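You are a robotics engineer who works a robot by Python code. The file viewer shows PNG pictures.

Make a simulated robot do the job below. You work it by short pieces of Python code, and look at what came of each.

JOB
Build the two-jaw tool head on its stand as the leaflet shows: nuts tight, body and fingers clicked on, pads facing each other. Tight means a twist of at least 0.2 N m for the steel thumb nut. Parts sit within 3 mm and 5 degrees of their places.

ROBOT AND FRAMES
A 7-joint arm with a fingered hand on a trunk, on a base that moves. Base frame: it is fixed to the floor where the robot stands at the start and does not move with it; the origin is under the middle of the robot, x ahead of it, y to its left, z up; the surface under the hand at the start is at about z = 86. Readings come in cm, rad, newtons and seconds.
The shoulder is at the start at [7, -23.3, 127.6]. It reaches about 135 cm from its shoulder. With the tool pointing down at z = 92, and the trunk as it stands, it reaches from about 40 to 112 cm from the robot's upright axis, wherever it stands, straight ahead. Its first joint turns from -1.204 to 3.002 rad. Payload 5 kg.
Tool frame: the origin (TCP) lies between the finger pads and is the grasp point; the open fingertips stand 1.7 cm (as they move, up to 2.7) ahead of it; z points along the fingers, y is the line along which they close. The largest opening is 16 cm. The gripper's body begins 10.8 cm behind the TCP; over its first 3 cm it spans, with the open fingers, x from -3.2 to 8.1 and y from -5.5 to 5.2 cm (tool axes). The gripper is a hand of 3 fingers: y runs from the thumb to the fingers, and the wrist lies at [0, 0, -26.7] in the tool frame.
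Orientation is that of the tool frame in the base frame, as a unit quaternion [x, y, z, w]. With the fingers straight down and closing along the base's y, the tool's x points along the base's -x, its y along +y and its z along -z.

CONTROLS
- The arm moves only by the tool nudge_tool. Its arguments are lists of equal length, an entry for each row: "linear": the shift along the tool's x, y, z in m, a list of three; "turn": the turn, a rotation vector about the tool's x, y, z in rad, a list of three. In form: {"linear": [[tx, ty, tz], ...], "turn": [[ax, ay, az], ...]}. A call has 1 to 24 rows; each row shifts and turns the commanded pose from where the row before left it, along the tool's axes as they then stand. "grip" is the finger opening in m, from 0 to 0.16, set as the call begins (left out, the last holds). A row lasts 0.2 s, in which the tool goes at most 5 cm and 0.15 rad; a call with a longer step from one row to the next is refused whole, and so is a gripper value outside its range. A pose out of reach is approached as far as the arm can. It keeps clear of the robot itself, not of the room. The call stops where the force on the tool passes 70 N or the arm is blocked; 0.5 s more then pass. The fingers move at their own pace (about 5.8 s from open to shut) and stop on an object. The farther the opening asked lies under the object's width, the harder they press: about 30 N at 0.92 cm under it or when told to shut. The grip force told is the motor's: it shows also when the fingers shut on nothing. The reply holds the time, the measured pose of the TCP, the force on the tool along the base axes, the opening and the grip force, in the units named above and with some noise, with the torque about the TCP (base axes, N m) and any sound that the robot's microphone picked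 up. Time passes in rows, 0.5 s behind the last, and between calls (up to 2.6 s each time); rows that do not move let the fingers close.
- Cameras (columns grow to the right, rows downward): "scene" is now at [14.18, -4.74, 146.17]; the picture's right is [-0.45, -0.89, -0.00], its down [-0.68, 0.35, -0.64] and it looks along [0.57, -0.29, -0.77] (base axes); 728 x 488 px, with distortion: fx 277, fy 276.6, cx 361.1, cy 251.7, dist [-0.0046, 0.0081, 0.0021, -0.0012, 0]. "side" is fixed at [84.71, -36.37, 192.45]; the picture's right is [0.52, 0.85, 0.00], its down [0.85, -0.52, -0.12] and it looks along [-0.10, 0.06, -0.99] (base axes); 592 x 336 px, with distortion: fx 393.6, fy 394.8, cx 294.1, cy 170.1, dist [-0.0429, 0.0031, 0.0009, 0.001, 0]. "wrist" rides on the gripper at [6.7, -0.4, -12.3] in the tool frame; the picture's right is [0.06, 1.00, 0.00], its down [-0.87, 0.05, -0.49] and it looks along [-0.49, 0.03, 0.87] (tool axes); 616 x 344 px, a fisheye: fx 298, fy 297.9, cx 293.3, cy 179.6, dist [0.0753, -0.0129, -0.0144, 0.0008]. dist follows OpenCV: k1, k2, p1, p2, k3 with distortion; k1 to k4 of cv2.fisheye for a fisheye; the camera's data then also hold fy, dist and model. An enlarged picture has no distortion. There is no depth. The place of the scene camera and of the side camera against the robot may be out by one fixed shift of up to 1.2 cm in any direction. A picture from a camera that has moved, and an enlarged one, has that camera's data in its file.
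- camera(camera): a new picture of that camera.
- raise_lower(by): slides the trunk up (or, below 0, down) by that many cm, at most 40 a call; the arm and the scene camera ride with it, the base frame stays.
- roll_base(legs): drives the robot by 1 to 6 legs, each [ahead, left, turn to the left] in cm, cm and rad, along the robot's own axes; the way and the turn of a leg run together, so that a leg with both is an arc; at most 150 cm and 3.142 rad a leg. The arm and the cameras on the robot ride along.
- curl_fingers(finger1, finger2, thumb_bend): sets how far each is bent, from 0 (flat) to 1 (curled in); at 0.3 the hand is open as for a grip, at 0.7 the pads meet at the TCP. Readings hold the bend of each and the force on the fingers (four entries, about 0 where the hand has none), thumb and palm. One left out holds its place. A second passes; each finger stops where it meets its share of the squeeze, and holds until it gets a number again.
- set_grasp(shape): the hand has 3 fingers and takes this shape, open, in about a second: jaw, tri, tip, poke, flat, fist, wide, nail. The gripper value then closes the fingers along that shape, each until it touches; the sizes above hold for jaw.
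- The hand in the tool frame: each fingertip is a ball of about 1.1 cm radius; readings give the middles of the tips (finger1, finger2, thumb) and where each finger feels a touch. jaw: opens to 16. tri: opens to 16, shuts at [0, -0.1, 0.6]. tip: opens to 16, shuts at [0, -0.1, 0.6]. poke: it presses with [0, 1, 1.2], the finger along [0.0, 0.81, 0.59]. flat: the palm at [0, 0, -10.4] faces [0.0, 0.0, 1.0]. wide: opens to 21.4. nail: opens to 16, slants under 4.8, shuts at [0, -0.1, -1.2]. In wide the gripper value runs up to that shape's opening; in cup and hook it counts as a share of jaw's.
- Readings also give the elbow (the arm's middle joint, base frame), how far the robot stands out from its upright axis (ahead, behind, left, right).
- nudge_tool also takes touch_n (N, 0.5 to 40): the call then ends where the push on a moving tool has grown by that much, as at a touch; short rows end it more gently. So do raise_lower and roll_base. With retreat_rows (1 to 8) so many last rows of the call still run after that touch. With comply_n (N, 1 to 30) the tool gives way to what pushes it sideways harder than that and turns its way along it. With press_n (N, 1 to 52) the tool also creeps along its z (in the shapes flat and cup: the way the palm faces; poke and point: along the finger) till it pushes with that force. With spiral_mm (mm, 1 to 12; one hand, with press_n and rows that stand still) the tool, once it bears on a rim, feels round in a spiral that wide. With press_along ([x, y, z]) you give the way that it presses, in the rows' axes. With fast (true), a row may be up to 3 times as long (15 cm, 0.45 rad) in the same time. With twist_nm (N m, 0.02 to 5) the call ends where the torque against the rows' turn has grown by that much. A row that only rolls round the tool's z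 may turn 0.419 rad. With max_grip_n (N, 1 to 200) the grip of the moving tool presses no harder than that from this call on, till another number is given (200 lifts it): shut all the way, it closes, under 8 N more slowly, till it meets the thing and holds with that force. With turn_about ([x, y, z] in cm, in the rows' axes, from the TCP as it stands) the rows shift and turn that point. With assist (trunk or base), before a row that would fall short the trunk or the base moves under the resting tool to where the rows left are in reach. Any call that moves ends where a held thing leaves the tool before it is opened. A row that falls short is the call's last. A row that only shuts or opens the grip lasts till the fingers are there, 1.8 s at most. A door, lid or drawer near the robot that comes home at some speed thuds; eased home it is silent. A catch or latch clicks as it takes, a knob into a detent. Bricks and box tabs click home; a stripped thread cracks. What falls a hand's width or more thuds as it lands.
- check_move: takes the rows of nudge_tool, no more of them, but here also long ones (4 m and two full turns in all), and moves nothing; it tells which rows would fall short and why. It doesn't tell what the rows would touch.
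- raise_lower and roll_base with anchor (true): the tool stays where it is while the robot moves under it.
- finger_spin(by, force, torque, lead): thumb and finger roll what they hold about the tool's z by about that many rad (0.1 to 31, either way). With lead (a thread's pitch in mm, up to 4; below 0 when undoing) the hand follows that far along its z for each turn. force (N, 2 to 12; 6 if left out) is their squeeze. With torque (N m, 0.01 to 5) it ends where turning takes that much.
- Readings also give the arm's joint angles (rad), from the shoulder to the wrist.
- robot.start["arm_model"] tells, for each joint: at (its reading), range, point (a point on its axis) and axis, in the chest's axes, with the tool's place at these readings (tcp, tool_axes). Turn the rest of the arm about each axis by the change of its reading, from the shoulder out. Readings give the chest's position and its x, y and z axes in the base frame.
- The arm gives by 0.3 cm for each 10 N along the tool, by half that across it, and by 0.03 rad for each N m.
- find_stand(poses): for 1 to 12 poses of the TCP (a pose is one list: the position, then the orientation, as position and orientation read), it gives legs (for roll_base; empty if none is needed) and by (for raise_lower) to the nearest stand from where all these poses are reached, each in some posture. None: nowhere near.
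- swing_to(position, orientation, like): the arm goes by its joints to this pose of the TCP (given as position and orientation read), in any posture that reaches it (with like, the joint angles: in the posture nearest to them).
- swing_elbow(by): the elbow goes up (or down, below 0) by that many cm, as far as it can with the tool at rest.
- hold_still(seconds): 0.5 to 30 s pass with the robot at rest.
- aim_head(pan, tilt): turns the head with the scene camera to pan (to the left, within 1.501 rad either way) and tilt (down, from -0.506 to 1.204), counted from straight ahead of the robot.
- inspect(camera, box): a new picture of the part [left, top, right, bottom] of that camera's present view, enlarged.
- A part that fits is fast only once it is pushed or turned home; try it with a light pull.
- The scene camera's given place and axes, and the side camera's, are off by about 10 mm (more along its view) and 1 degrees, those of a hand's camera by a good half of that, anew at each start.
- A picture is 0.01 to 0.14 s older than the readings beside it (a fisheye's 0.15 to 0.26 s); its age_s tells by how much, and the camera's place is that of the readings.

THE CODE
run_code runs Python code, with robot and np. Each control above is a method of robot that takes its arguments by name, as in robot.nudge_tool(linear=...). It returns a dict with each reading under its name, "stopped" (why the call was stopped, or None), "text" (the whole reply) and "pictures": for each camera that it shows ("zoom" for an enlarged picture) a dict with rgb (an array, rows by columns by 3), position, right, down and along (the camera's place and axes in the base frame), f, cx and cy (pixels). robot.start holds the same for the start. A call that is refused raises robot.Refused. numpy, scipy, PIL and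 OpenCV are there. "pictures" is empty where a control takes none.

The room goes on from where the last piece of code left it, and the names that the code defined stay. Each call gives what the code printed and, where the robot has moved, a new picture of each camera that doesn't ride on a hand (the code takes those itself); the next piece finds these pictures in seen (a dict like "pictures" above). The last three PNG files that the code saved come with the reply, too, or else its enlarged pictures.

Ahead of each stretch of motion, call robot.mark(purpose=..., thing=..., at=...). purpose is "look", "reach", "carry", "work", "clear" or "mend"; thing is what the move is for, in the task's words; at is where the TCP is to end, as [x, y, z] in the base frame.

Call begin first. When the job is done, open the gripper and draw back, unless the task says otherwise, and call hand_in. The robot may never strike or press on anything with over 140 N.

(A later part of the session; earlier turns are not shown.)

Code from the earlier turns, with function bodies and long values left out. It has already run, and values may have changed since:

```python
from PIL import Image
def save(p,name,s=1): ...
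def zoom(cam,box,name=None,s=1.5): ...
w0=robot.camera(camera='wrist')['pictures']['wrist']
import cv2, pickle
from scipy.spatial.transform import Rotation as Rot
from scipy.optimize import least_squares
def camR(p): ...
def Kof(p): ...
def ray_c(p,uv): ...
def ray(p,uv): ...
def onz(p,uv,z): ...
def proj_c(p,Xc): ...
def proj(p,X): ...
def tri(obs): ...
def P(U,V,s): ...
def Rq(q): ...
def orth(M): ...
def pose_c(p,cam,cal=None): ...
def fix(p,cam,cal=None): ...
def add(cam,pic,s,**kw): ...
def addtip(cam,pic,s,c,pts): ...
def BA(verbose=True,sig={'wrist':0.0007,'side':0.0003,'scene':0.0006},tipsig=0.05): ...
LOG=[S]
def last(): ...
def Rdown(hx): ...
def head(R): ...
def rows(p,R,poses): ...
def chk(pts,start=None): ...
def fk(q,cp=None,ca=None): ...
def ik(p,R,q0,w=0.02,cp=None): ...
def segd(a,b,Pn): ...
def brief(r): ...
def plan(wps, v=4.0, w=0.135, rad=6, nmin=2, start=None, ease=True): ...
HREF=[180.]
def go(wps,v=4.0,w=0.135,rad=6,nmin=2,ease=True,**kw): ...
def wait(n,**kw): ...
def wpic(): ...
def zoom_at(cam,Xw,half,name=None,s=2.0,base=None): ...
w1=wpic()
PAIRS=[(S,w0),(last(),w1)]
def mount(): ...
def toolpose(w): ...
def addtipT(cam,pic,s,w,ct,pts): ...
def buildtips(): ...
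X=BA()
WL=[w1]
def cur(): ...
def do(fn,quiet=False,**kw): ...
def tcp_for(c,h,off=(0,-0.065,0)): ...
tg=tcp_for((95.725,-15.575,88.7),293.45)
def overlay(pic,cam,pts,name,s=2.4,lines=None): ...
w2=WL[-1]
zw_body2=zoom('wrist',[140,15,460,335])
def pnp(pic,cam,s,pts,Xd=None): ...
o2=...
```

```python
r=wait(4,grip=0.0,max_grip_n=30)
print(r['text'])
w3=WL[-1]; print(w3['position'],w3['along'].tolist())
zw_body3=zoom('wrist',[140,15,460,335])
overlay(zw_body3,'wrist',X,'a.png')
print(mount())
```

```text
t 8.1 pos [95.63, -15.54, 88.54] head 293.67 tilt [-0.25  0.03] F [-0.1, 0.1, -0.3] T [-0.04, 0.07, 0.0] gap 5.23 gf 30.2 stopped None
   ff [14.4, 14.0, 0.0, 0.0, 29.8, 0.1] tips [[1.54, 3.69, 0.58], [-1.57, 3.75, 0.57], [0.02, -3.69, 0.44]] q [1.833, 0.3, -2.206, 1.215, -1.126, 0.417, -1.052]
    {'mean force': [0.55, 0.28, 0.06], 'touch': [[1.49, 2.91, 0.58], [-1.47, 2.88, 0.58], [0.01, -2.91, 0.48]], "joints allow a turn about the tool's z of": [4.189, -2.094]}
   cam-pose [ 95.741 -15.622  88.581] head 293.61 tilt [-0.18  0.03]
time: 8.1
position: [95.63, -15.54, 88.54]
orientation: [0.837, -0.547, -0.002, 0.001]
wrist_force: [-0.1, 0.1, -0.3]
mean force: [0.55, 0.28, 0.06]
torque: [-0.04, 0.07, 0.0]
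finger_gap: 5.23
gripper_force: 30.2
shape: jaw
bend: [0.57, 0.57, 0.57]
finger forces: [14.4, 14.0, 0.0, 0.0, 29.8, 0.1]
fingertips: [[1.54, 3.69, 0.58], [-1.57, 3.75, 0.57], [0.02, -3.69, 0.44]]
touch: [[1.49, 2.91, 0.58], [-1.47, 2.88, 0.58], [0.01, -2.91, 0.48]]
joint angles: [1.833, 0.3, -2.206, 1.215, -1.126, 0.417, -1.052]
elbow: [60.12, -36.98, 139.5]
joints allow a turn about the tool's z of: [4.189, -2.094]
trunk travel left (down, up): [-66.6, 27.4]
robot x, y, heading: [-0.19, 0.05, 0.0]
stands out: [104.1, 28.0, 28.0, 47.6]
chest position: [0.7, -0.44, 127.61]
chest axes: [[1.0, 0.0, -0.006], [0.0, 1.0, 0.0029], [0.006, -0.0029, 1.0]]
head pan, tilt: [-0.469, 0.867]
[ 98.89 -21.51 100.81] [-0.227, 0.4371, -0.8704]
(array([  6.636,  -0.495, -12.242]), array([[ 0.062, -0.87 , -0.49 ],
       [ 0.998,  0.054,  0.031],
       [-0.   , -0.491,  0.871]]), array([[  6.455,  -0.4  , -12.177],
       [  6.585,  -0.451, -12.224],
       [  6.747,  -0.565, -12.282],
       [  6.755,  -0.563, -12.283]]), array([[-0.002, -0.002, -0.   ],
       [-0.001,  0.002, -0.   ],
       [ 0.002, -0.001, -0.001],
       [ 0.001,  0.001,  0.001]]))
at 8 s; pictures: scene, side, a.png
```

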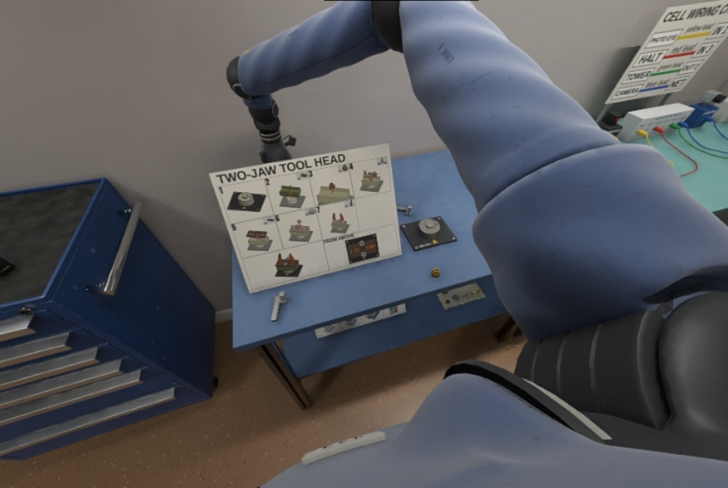

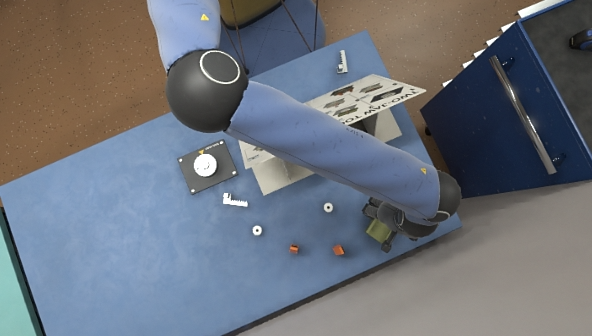

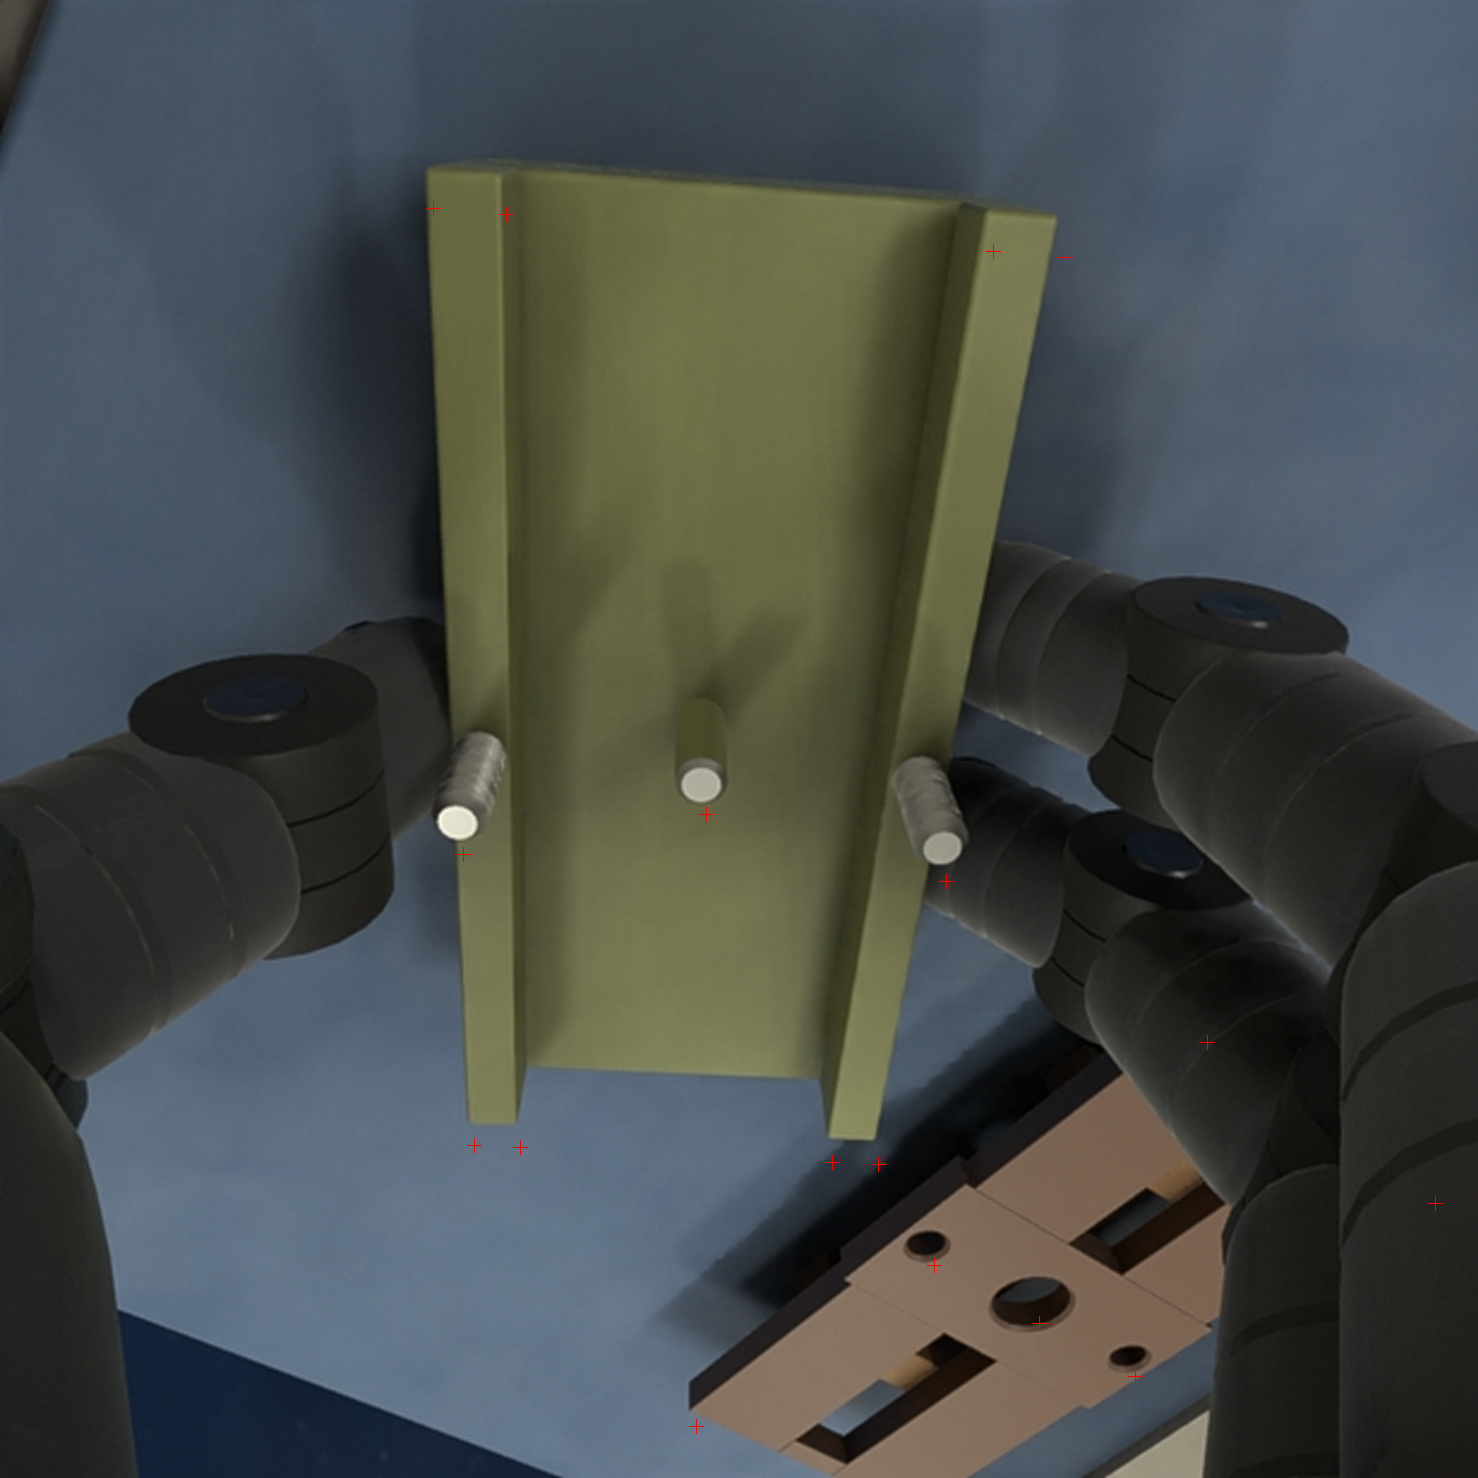

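```python
def cur(): r=last(); return np.array(r['position'],float), Rq(r['orientation'])
def do(fn,quiet=False,**kw):
    r=getattr(robot,fn)(**kw); LOG.append(r)
    w=wpic(); WL.append(w); PAIRS.append((r,w))
    if not quiet: brief(r)
    return r
def go(wps,v=4.0,w=0.135,rad=6,nmin=2,ease=True,still=2,Rend=None,**kw):
    Q=plan(wps,v,w,rad,nmin,ease=ease); p,R=cur()
    T0=Rot.from_matrix(R@Rdown(head(R)).T).as_rotvec(); T1=np.zeros(3) if Rend is None else np.array(Rend)
    n=len(Q)
    L,T=rows(p,R,[(q[:3],Rot.from_rotvec(T0+(T1-T0)*(i+1)/n).as_matrix()@Rdown(q[3])) for i,q in enumerate(Q)])
    L+=[[0,0,0]]*still; T+=[[0,0,0]]*still
    k=int(np.ceil(len(L)/24)); m=int(np.ceil(len(L)/k)); print('rows',len(L))
    for i in range(0,len(L),m):
        r=do('nudge_tool',linear=L[i:i+m],turn=T[i:i+m],**kw)
        if r['stopped']: break
    HREF[0]=wps[-1][3]
    return r
sc=np.mean([X[n] for n in('s1','s2','s3','s4')],0); ex=(X['s2']-X['s1']+X['s3']-X['s4']+X['p2']-X['p1']+X['p3']-X['p4']); HS=np.degrees(np.arctan2(ex[1],ex[0]))%360
print(sc,HS)
wps=[(95.63,-15.54,100.5,293.6),(77,-52,100.5,270),(58.15,-49.1,99.5,HS),(58.15,-49.1,93.9,HS)]
Q=plan(wps,v=4.6); print(len(Q)); print(Q)
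robot.mark(purpose='carry',thing='body',at=[58.15,-49.1,91.9])
r=go(wps,v=4.6)
w4=WL[-1]
zw4=zoom('wrist',[110,0,490,343]); overlay(zw4,'wrist',X,'a.png')
zc4=zoom_at('scene',(58.15,-49.1,91),(42,28)); overlay(zc4,'scene',X,'b.png',2)
overlay(w4,'wrist',X,'c.png')
```

```text
[ 58.185 -49.113  87.224] 262.01709778818866
19
[[ 95.63  -15.54   89.985 293.66 ]
 [ 95.63  -15.54   92.876 293.644]
 [ 95.45  -15.893  97.169 293.391]
 [ 94.106 -18.523 100.108 291.671]
 [ 92.152 -22.347 100.5   289.194]
 [ 90.179 -26.208 100.5   286.695]
 [ 88.206 -30.069 100.5   284.196]
 [ 86.233 -33.93  100.5   281.697]
 [ 84.261 -37.791 100.5   279.197]
 [ 82.288 -41.651 100.5   276.698]
 [ 80.315 -45.512 100.5   274.199]
 [ 77.971 -49.134 100.476 271.616]
 [ 74.188 -51.101 100.339 268.996]
 [ 69.885 -50.905 100.123 266.987]
 [ 65.606 -50.247  99.896 265.175]
 [ 61.347 -49.592  99.469 263.371]
 [ 58.334 -49.128  97.59  262.095]
 [ 58.15  -49.1    95.139 262.017]
 [ 58.15  -49.1    93.9   262.017]]
rows 21
t 10.0 pos [88.81, -27.93, 100.47] head 284.95 tilt [0.14 0.18] F [0.1, 0.3, -1.1] T [-0.01, 0.01, 0.0] gap 1.15 gf 0.0 stopped stopped in row 7: the held thing left the tool; the commanded pose is now the measured one
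   ff [0.1, 0.0, 0.1, 0.0, 0.0, 0.0] tips [[1.55, 1.68, 0.59], [-1.53, 1.68, 0.56], [0.08, -1.48, 0.46]] q [2.03, 0.55, -2.197, 1.471, -1.23, 0.417, -0.96]
    {"joints allow a turn about the tool's z of": [4.014, -2.094], 'stopped in row 7': 'the held thing left the tool; the commanded pose is now the measured one'}
at 10 s; pictures: scene, side, a.png, b.png, c.png
```

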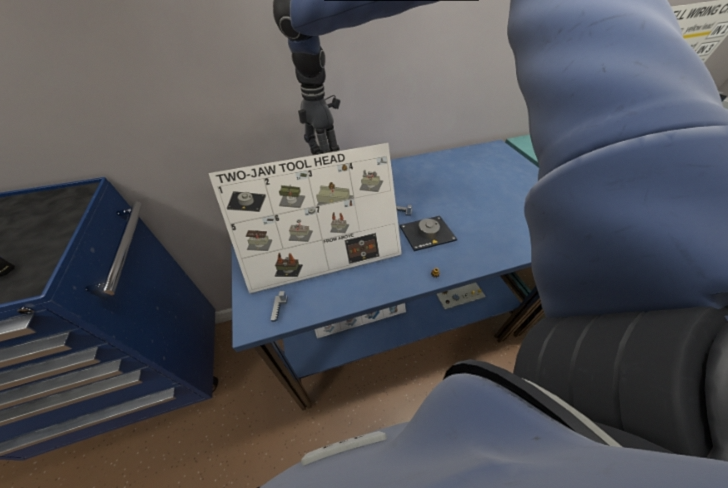

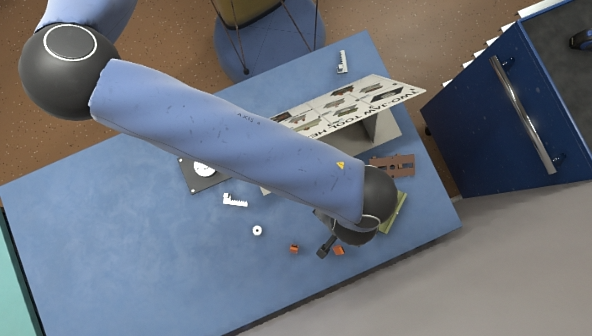

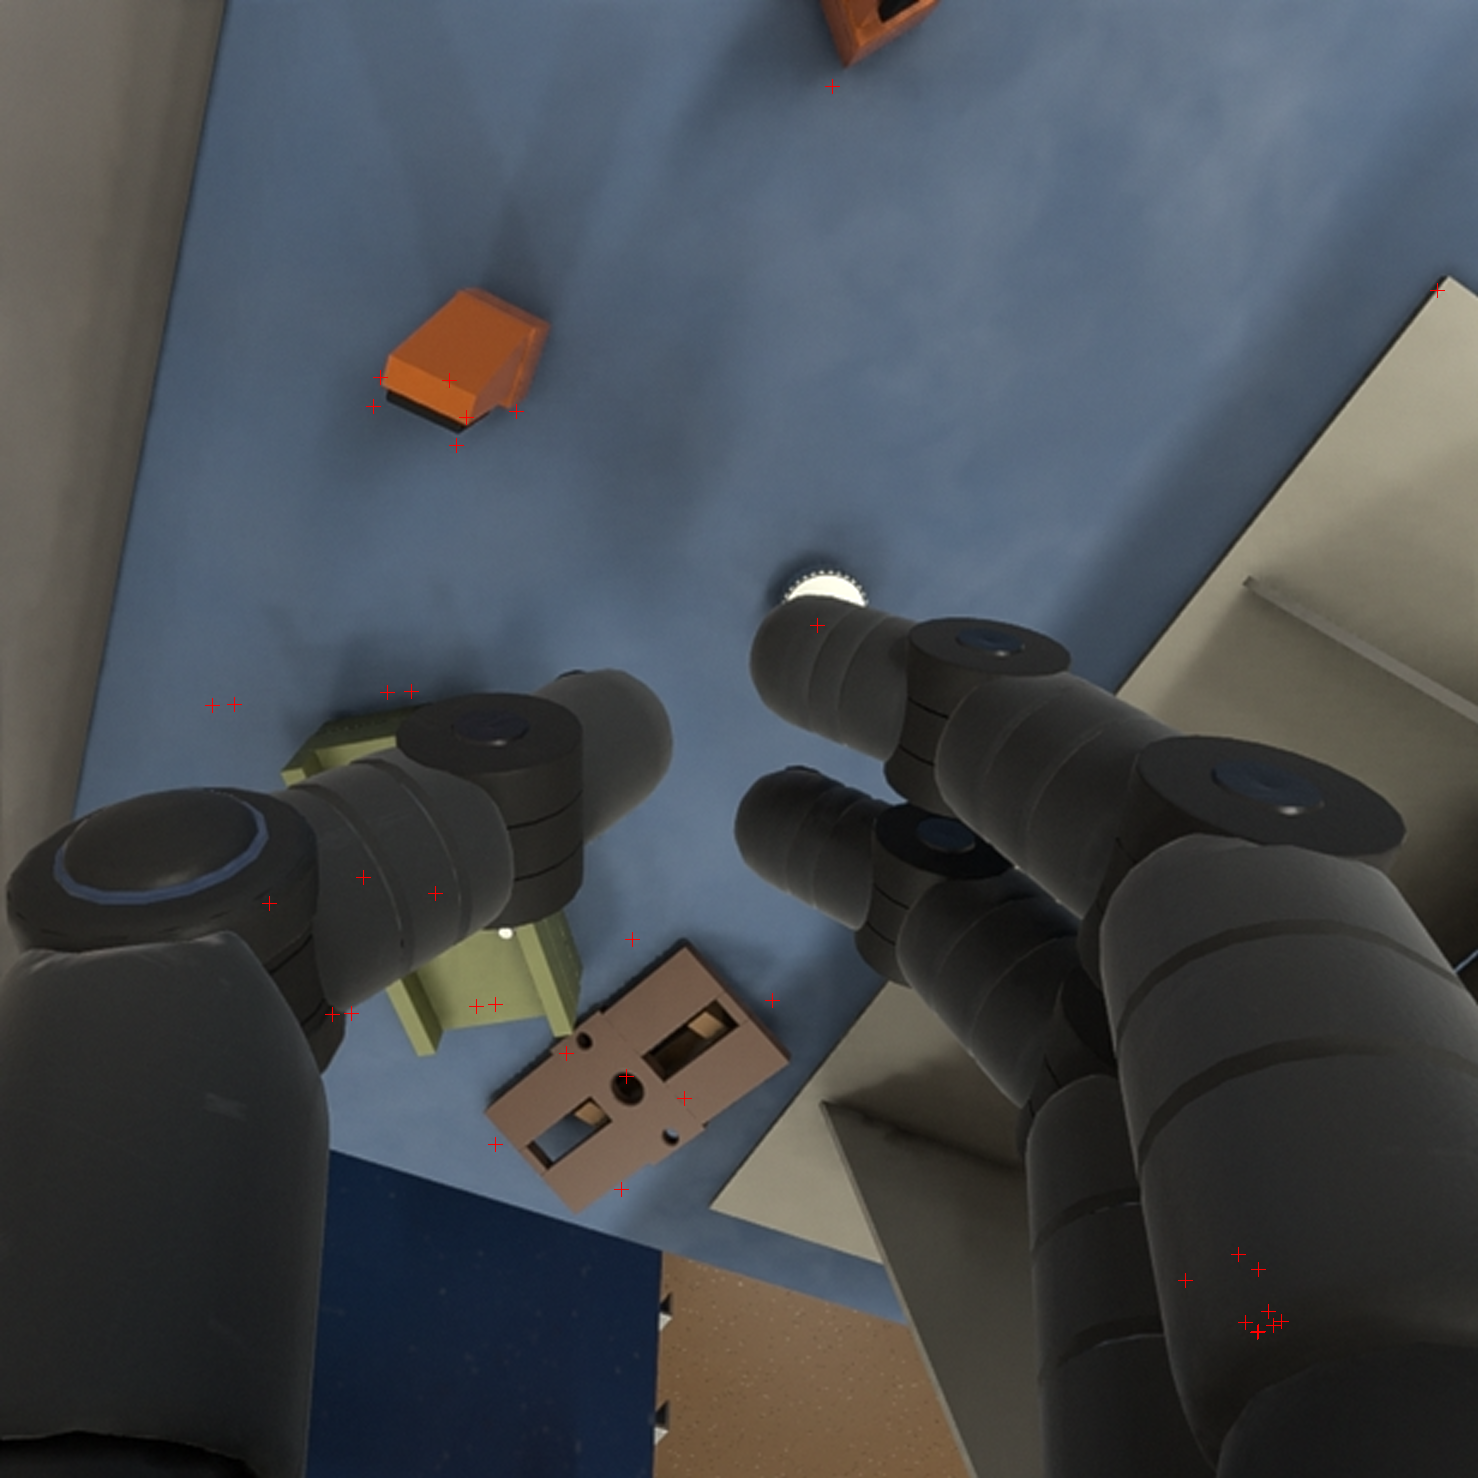

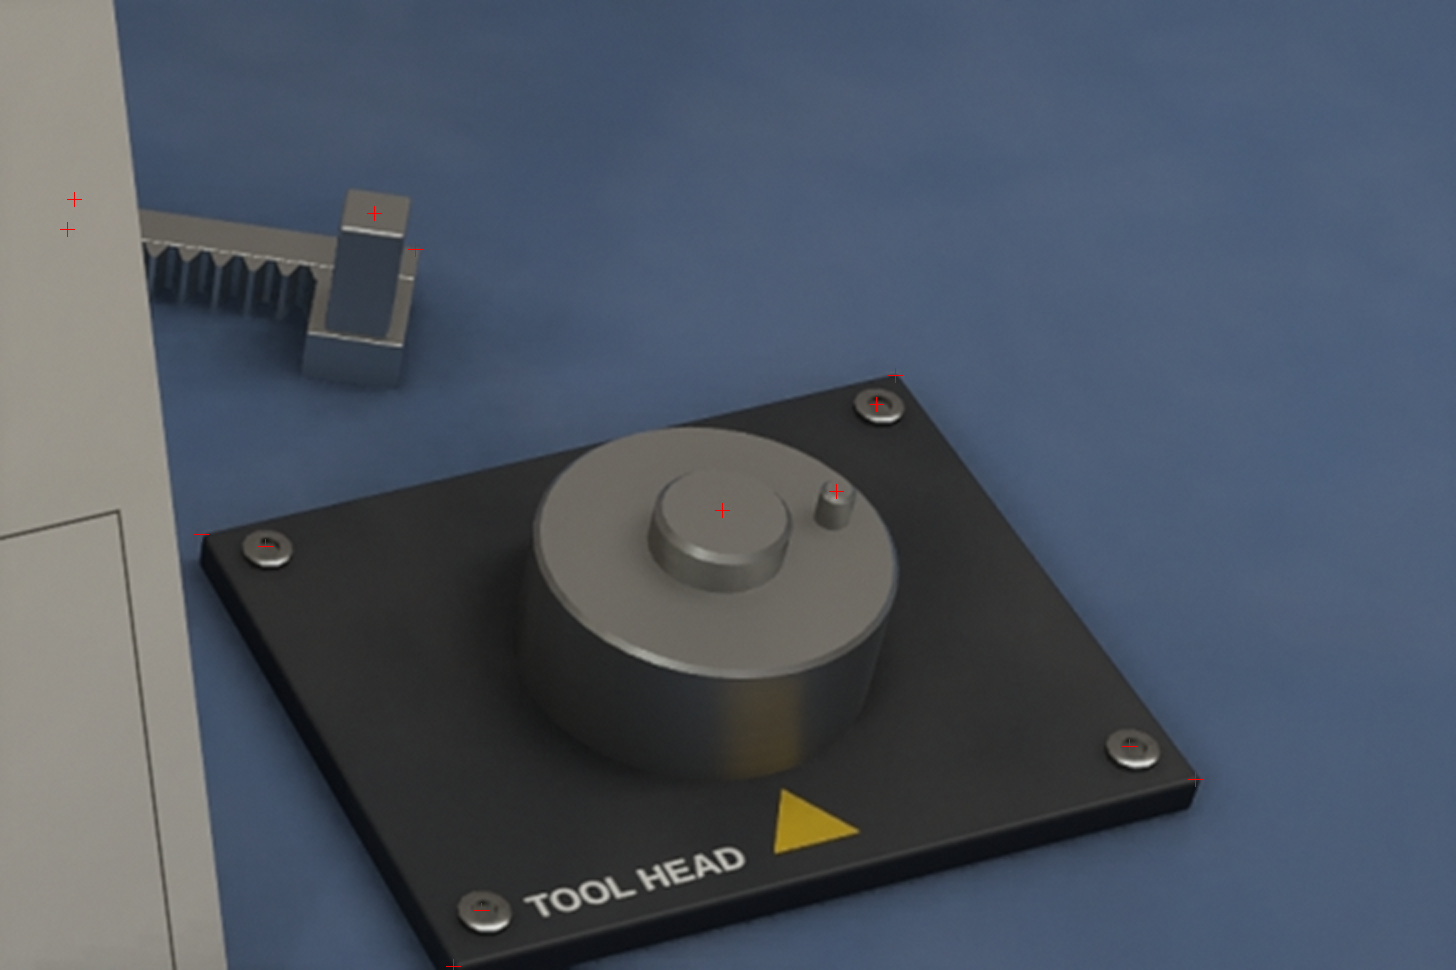

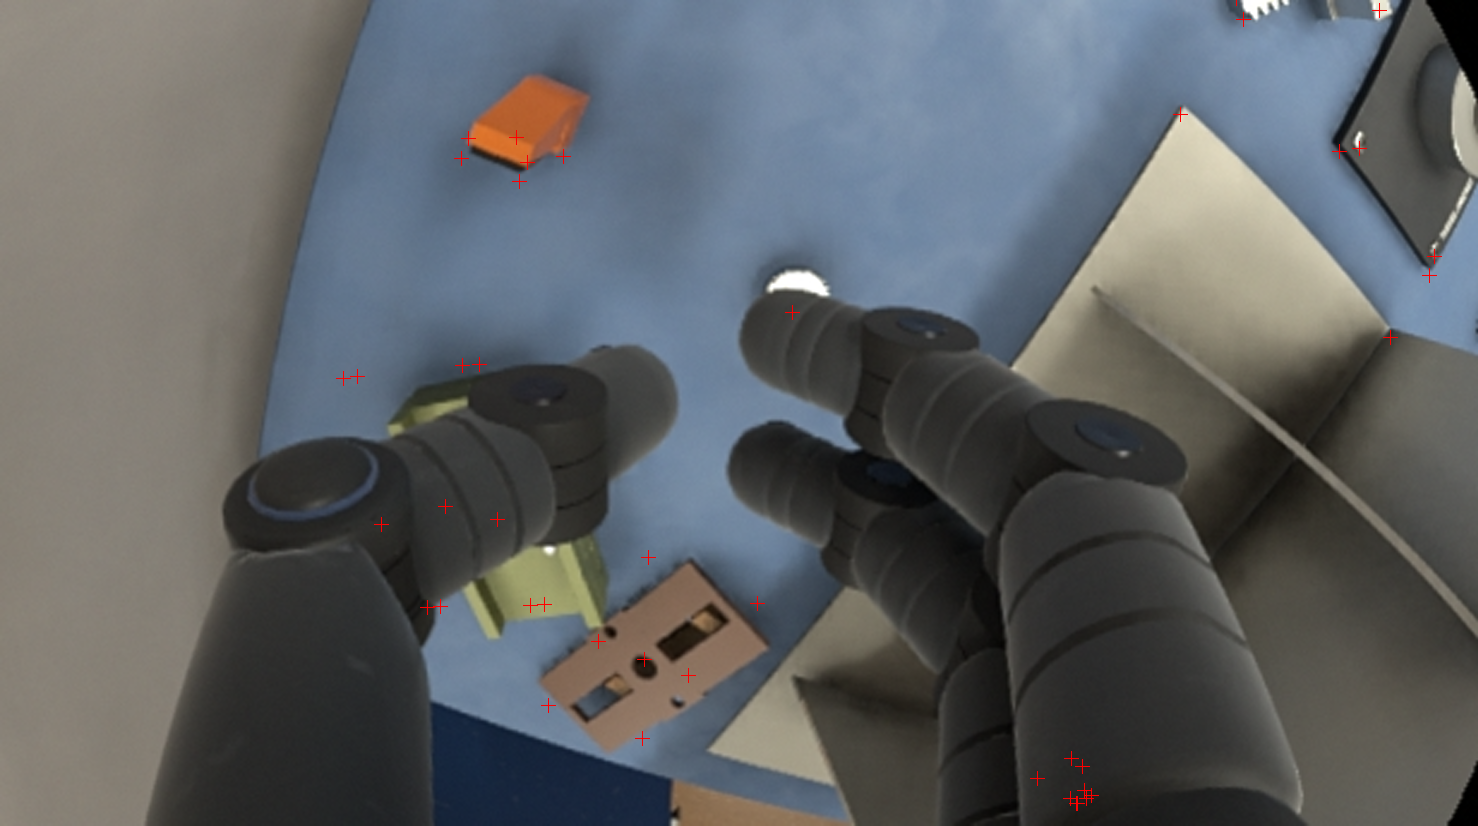

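```python
print(last()['text'])
robot.mark(purpose='mend',thing='body',at=[88.8,-27.9,100.5])
r=do('hold_still',seconds=0.5)
w5=WL[-1]
zw5=zoom('wrist',[140,135,350,330],'a.png',2.4)
zs5=zoom('side',[355,145,430,240],'b.png',2.5)
zw5b=zoom('wrist',[150,0,600,200]); overlay(zw5b,'wrist',X,'c.png')
print(mount())
```

```text
time: 10.0
position: [88.81, -27.93, 100.47]
orientation: [0.793, -0.609, 0.0, -0.002]
wrist_force: [0.1, 0.3, -1.1]
torque: [-0.01, 0.01, 0.0]
finger_gap: 1.15
gripper_force: 0.0
shape: jaw
bend: [0.67, 0.67, 0.68]
finger forces: [0.1, 0.0, 0.1, 0.0, 0.0, 0.0]
fingertips: [[1.55, 1.68, 0.59], [-1.53, 1.68, 0.56], [0.08, -1.48, 0.46]]
joint angles: [2.03, 0.55, -2.197, 1.471, -1.23, 0.417, -0.96]
elbow: [52.28, -50.18, 147.3]
joints allow a turn about the tool's z of: [4.014, -2.094]
trunk travel left (down, up): [-66.5, 27.5]
robot x, y, heading: [-0.19, 0.05, 0.0]
stands out: [96.2, 28.0, 28.0, 60.7]
chest position: [0.73, -0.43, 127.38]
chest axes: [[1.0, 0.0, -0.0053], [0.0, 1.0, 0.0035], [0.0053, -0.0035, 1.0]]
head pan, tilt: [-0.469, 0.867]
stopped in row 7: the held thing left the tool; the commanded pose is now the measured one
t 10.7 pos [88.89, -28.09, 100.47] head 284.95 tilt [-0.02  0.16] F [0.8, 0.9, -0.1] T [-0.01, 0.01, -0.02] gap 0.02 gf 16.9 stopped None
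   ff [0.0, 0.0, 0.0, 0.0, 0.1, 0.1] tips [[1.52, 0.87, 0.59], [-1.44, 0.91, 0.58], [-0.07, -0.82, 0.52]] q [2.032, 0.548, -2.199, 1.471, -1.232, 0.419, -0.962]
    {'mean force': [-0.19, 0.16, 0.4]}
(array([  6.721,  -0.447, -12.255]), array([[ 0.062, -0.869, -0.491],
       [ 0.998,  0.054,  0.031],
       [-0.   , -0.491,  0.871]]), array([[  6.464,  -0.404, -12.173],
       [  6.593,  -0.455, -12.219],
       [  6.756,  -0.569, -12.277],
       [  6.764,  -0.567, -12.278],
       [  6.974,  -0.356, -12.289],
       [  6.777,  -0.33 , -12.296]]), array([[-0.001, -0.001,  0.   ],
       [-0.001,  0.003, -0.   ],
       [ 0.002, -0.   , -0.   ],
       [ 0.001,  0.001,  0.001],
       [-0.002, -0.002, -0.   ],
       [ 0.001, -0.001, -0.001]]))
at 11 s; pictures: scene, side, a.png, b.png, c.png
```

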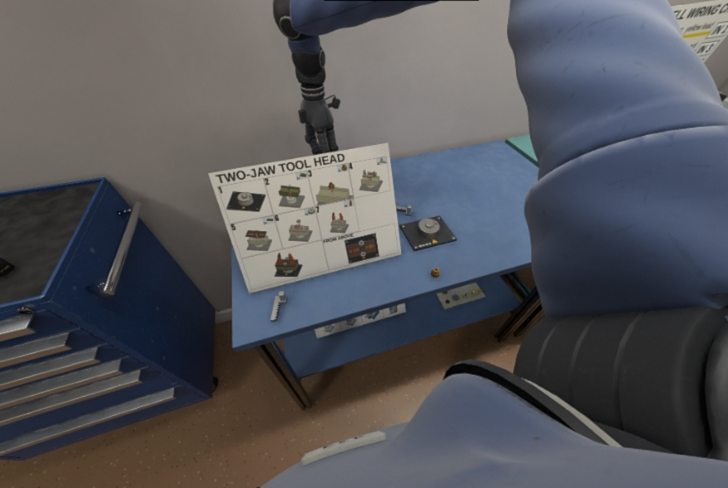

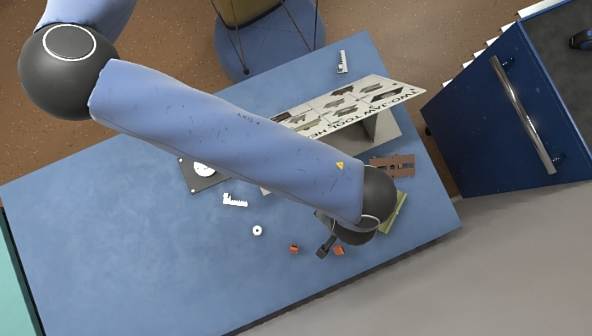

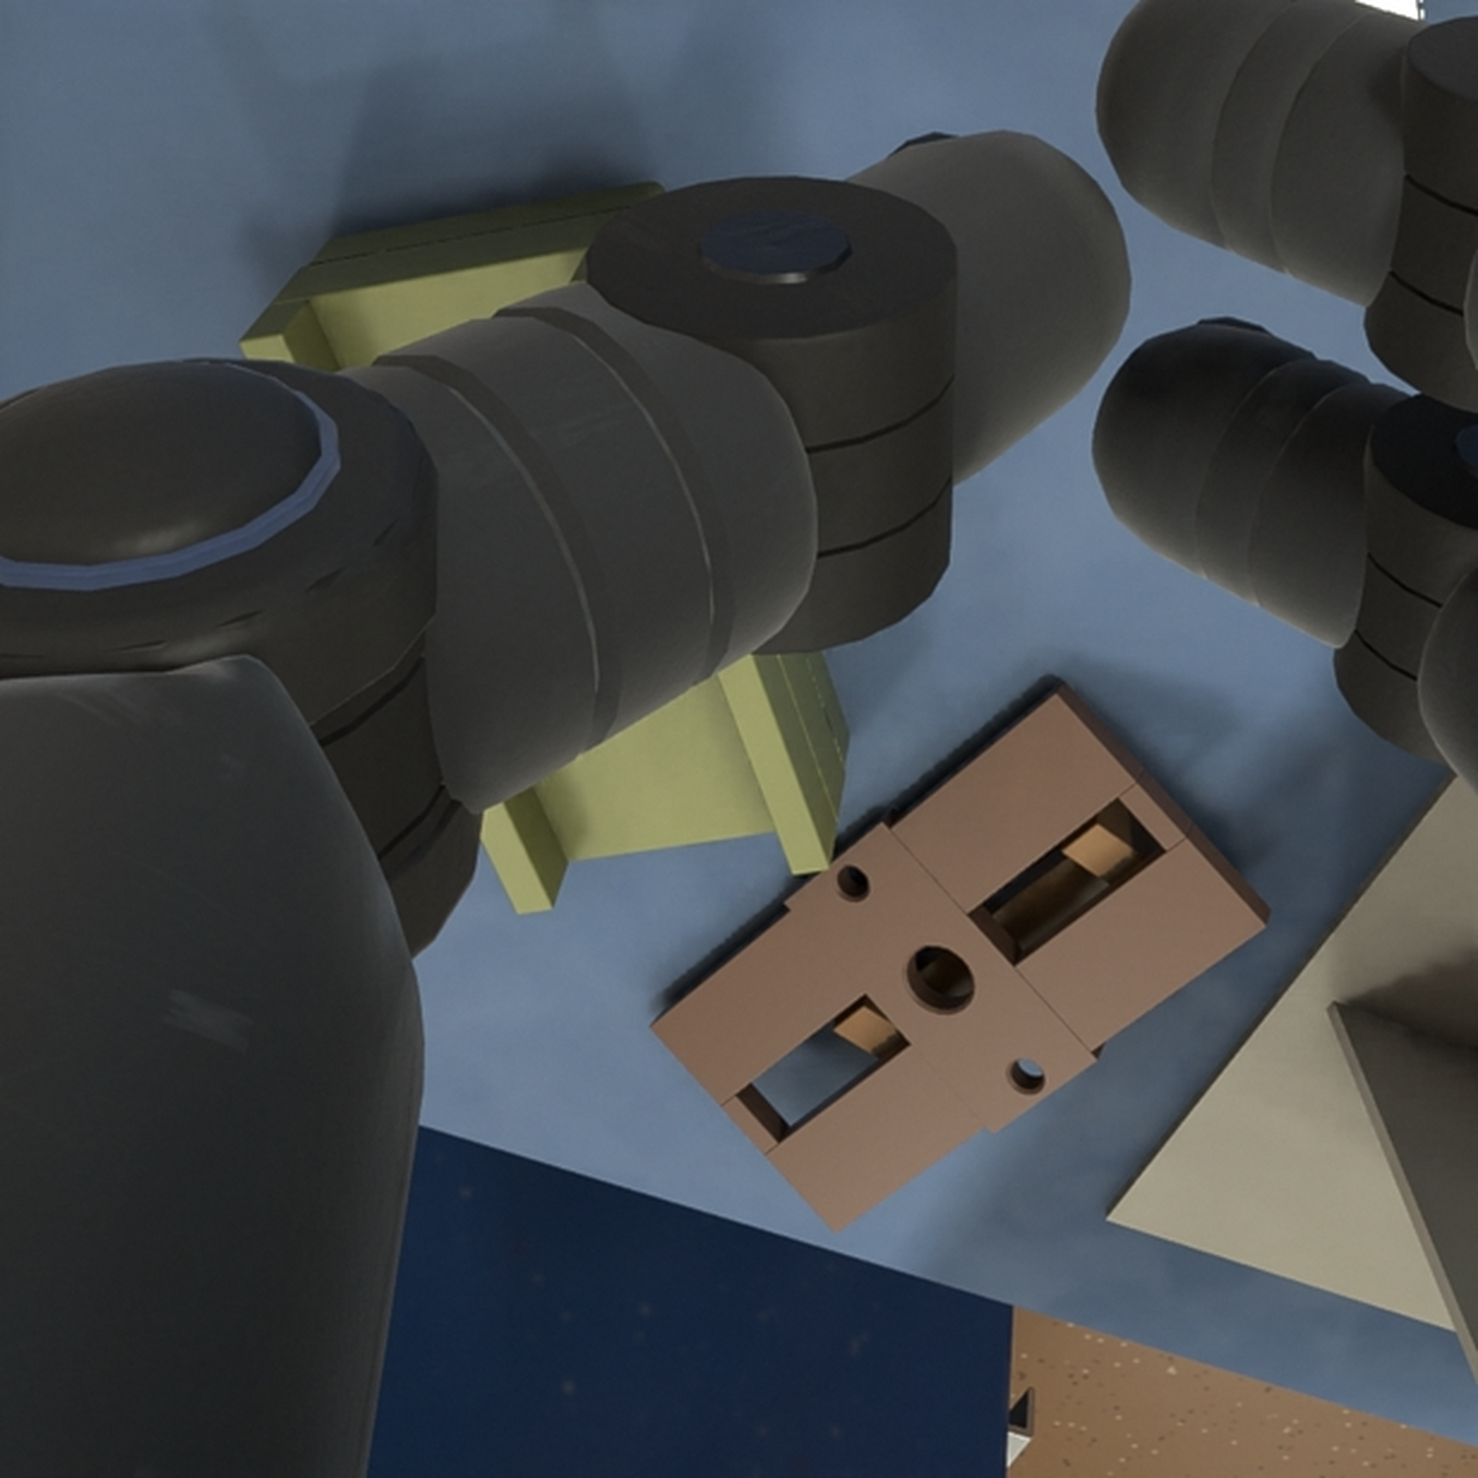

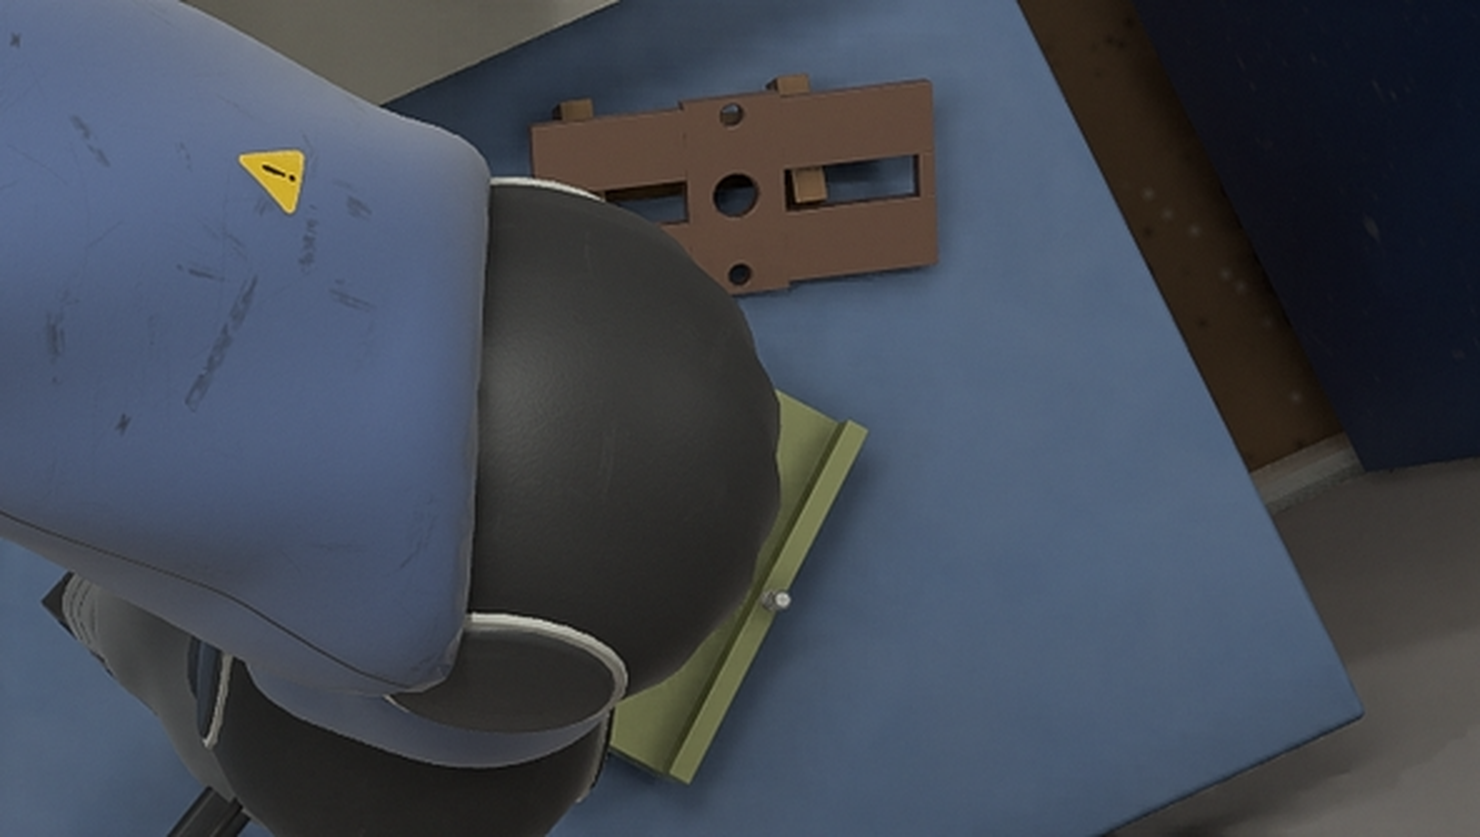

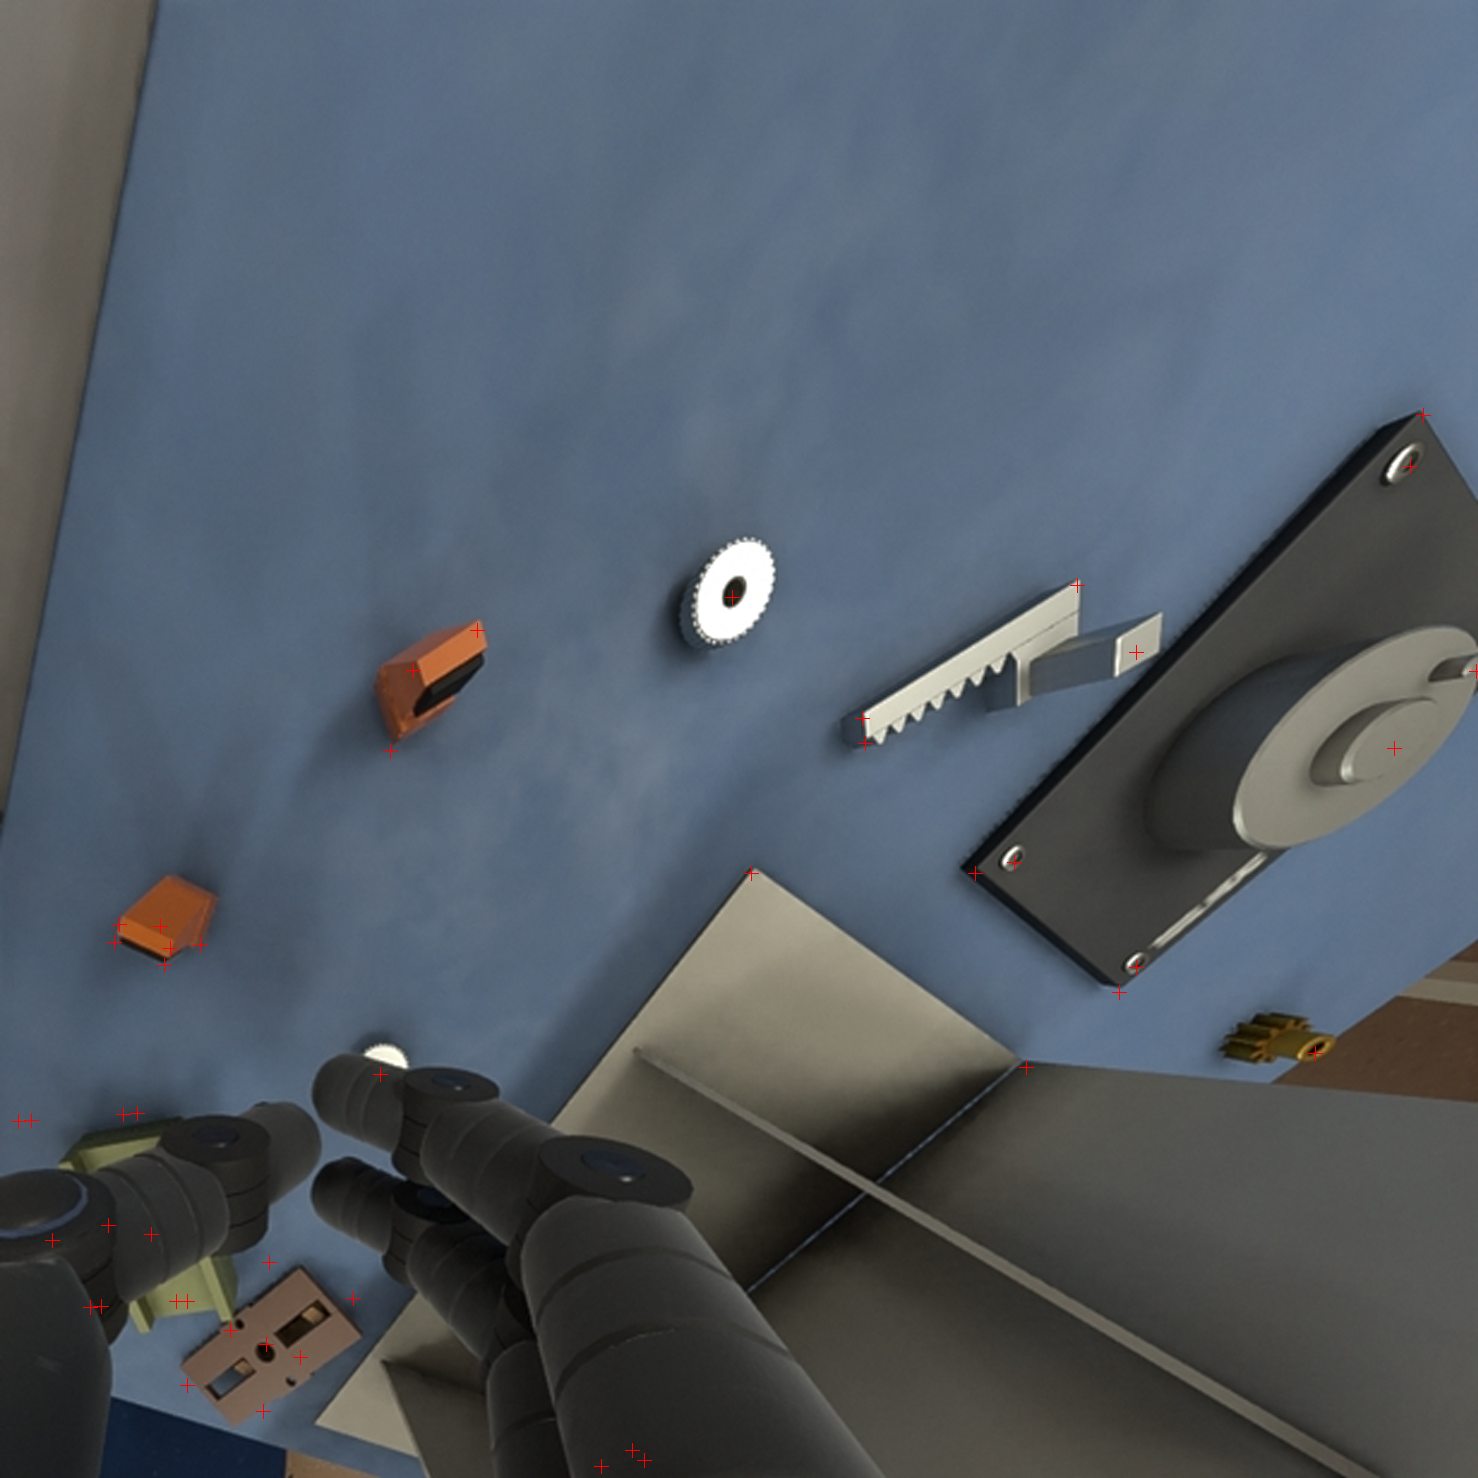

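```python
zw5c=zoom('wrist',[225,250,325,335],'a.png',2.4)
zs5c=zoom('side',[366,148,420,184],'b.png',2.5)
zw5d=zoom('wrist',[250,270,300,320],'c.png',2)
```

```text
at 11 s; pictures: a.png, b.png, c.png
```

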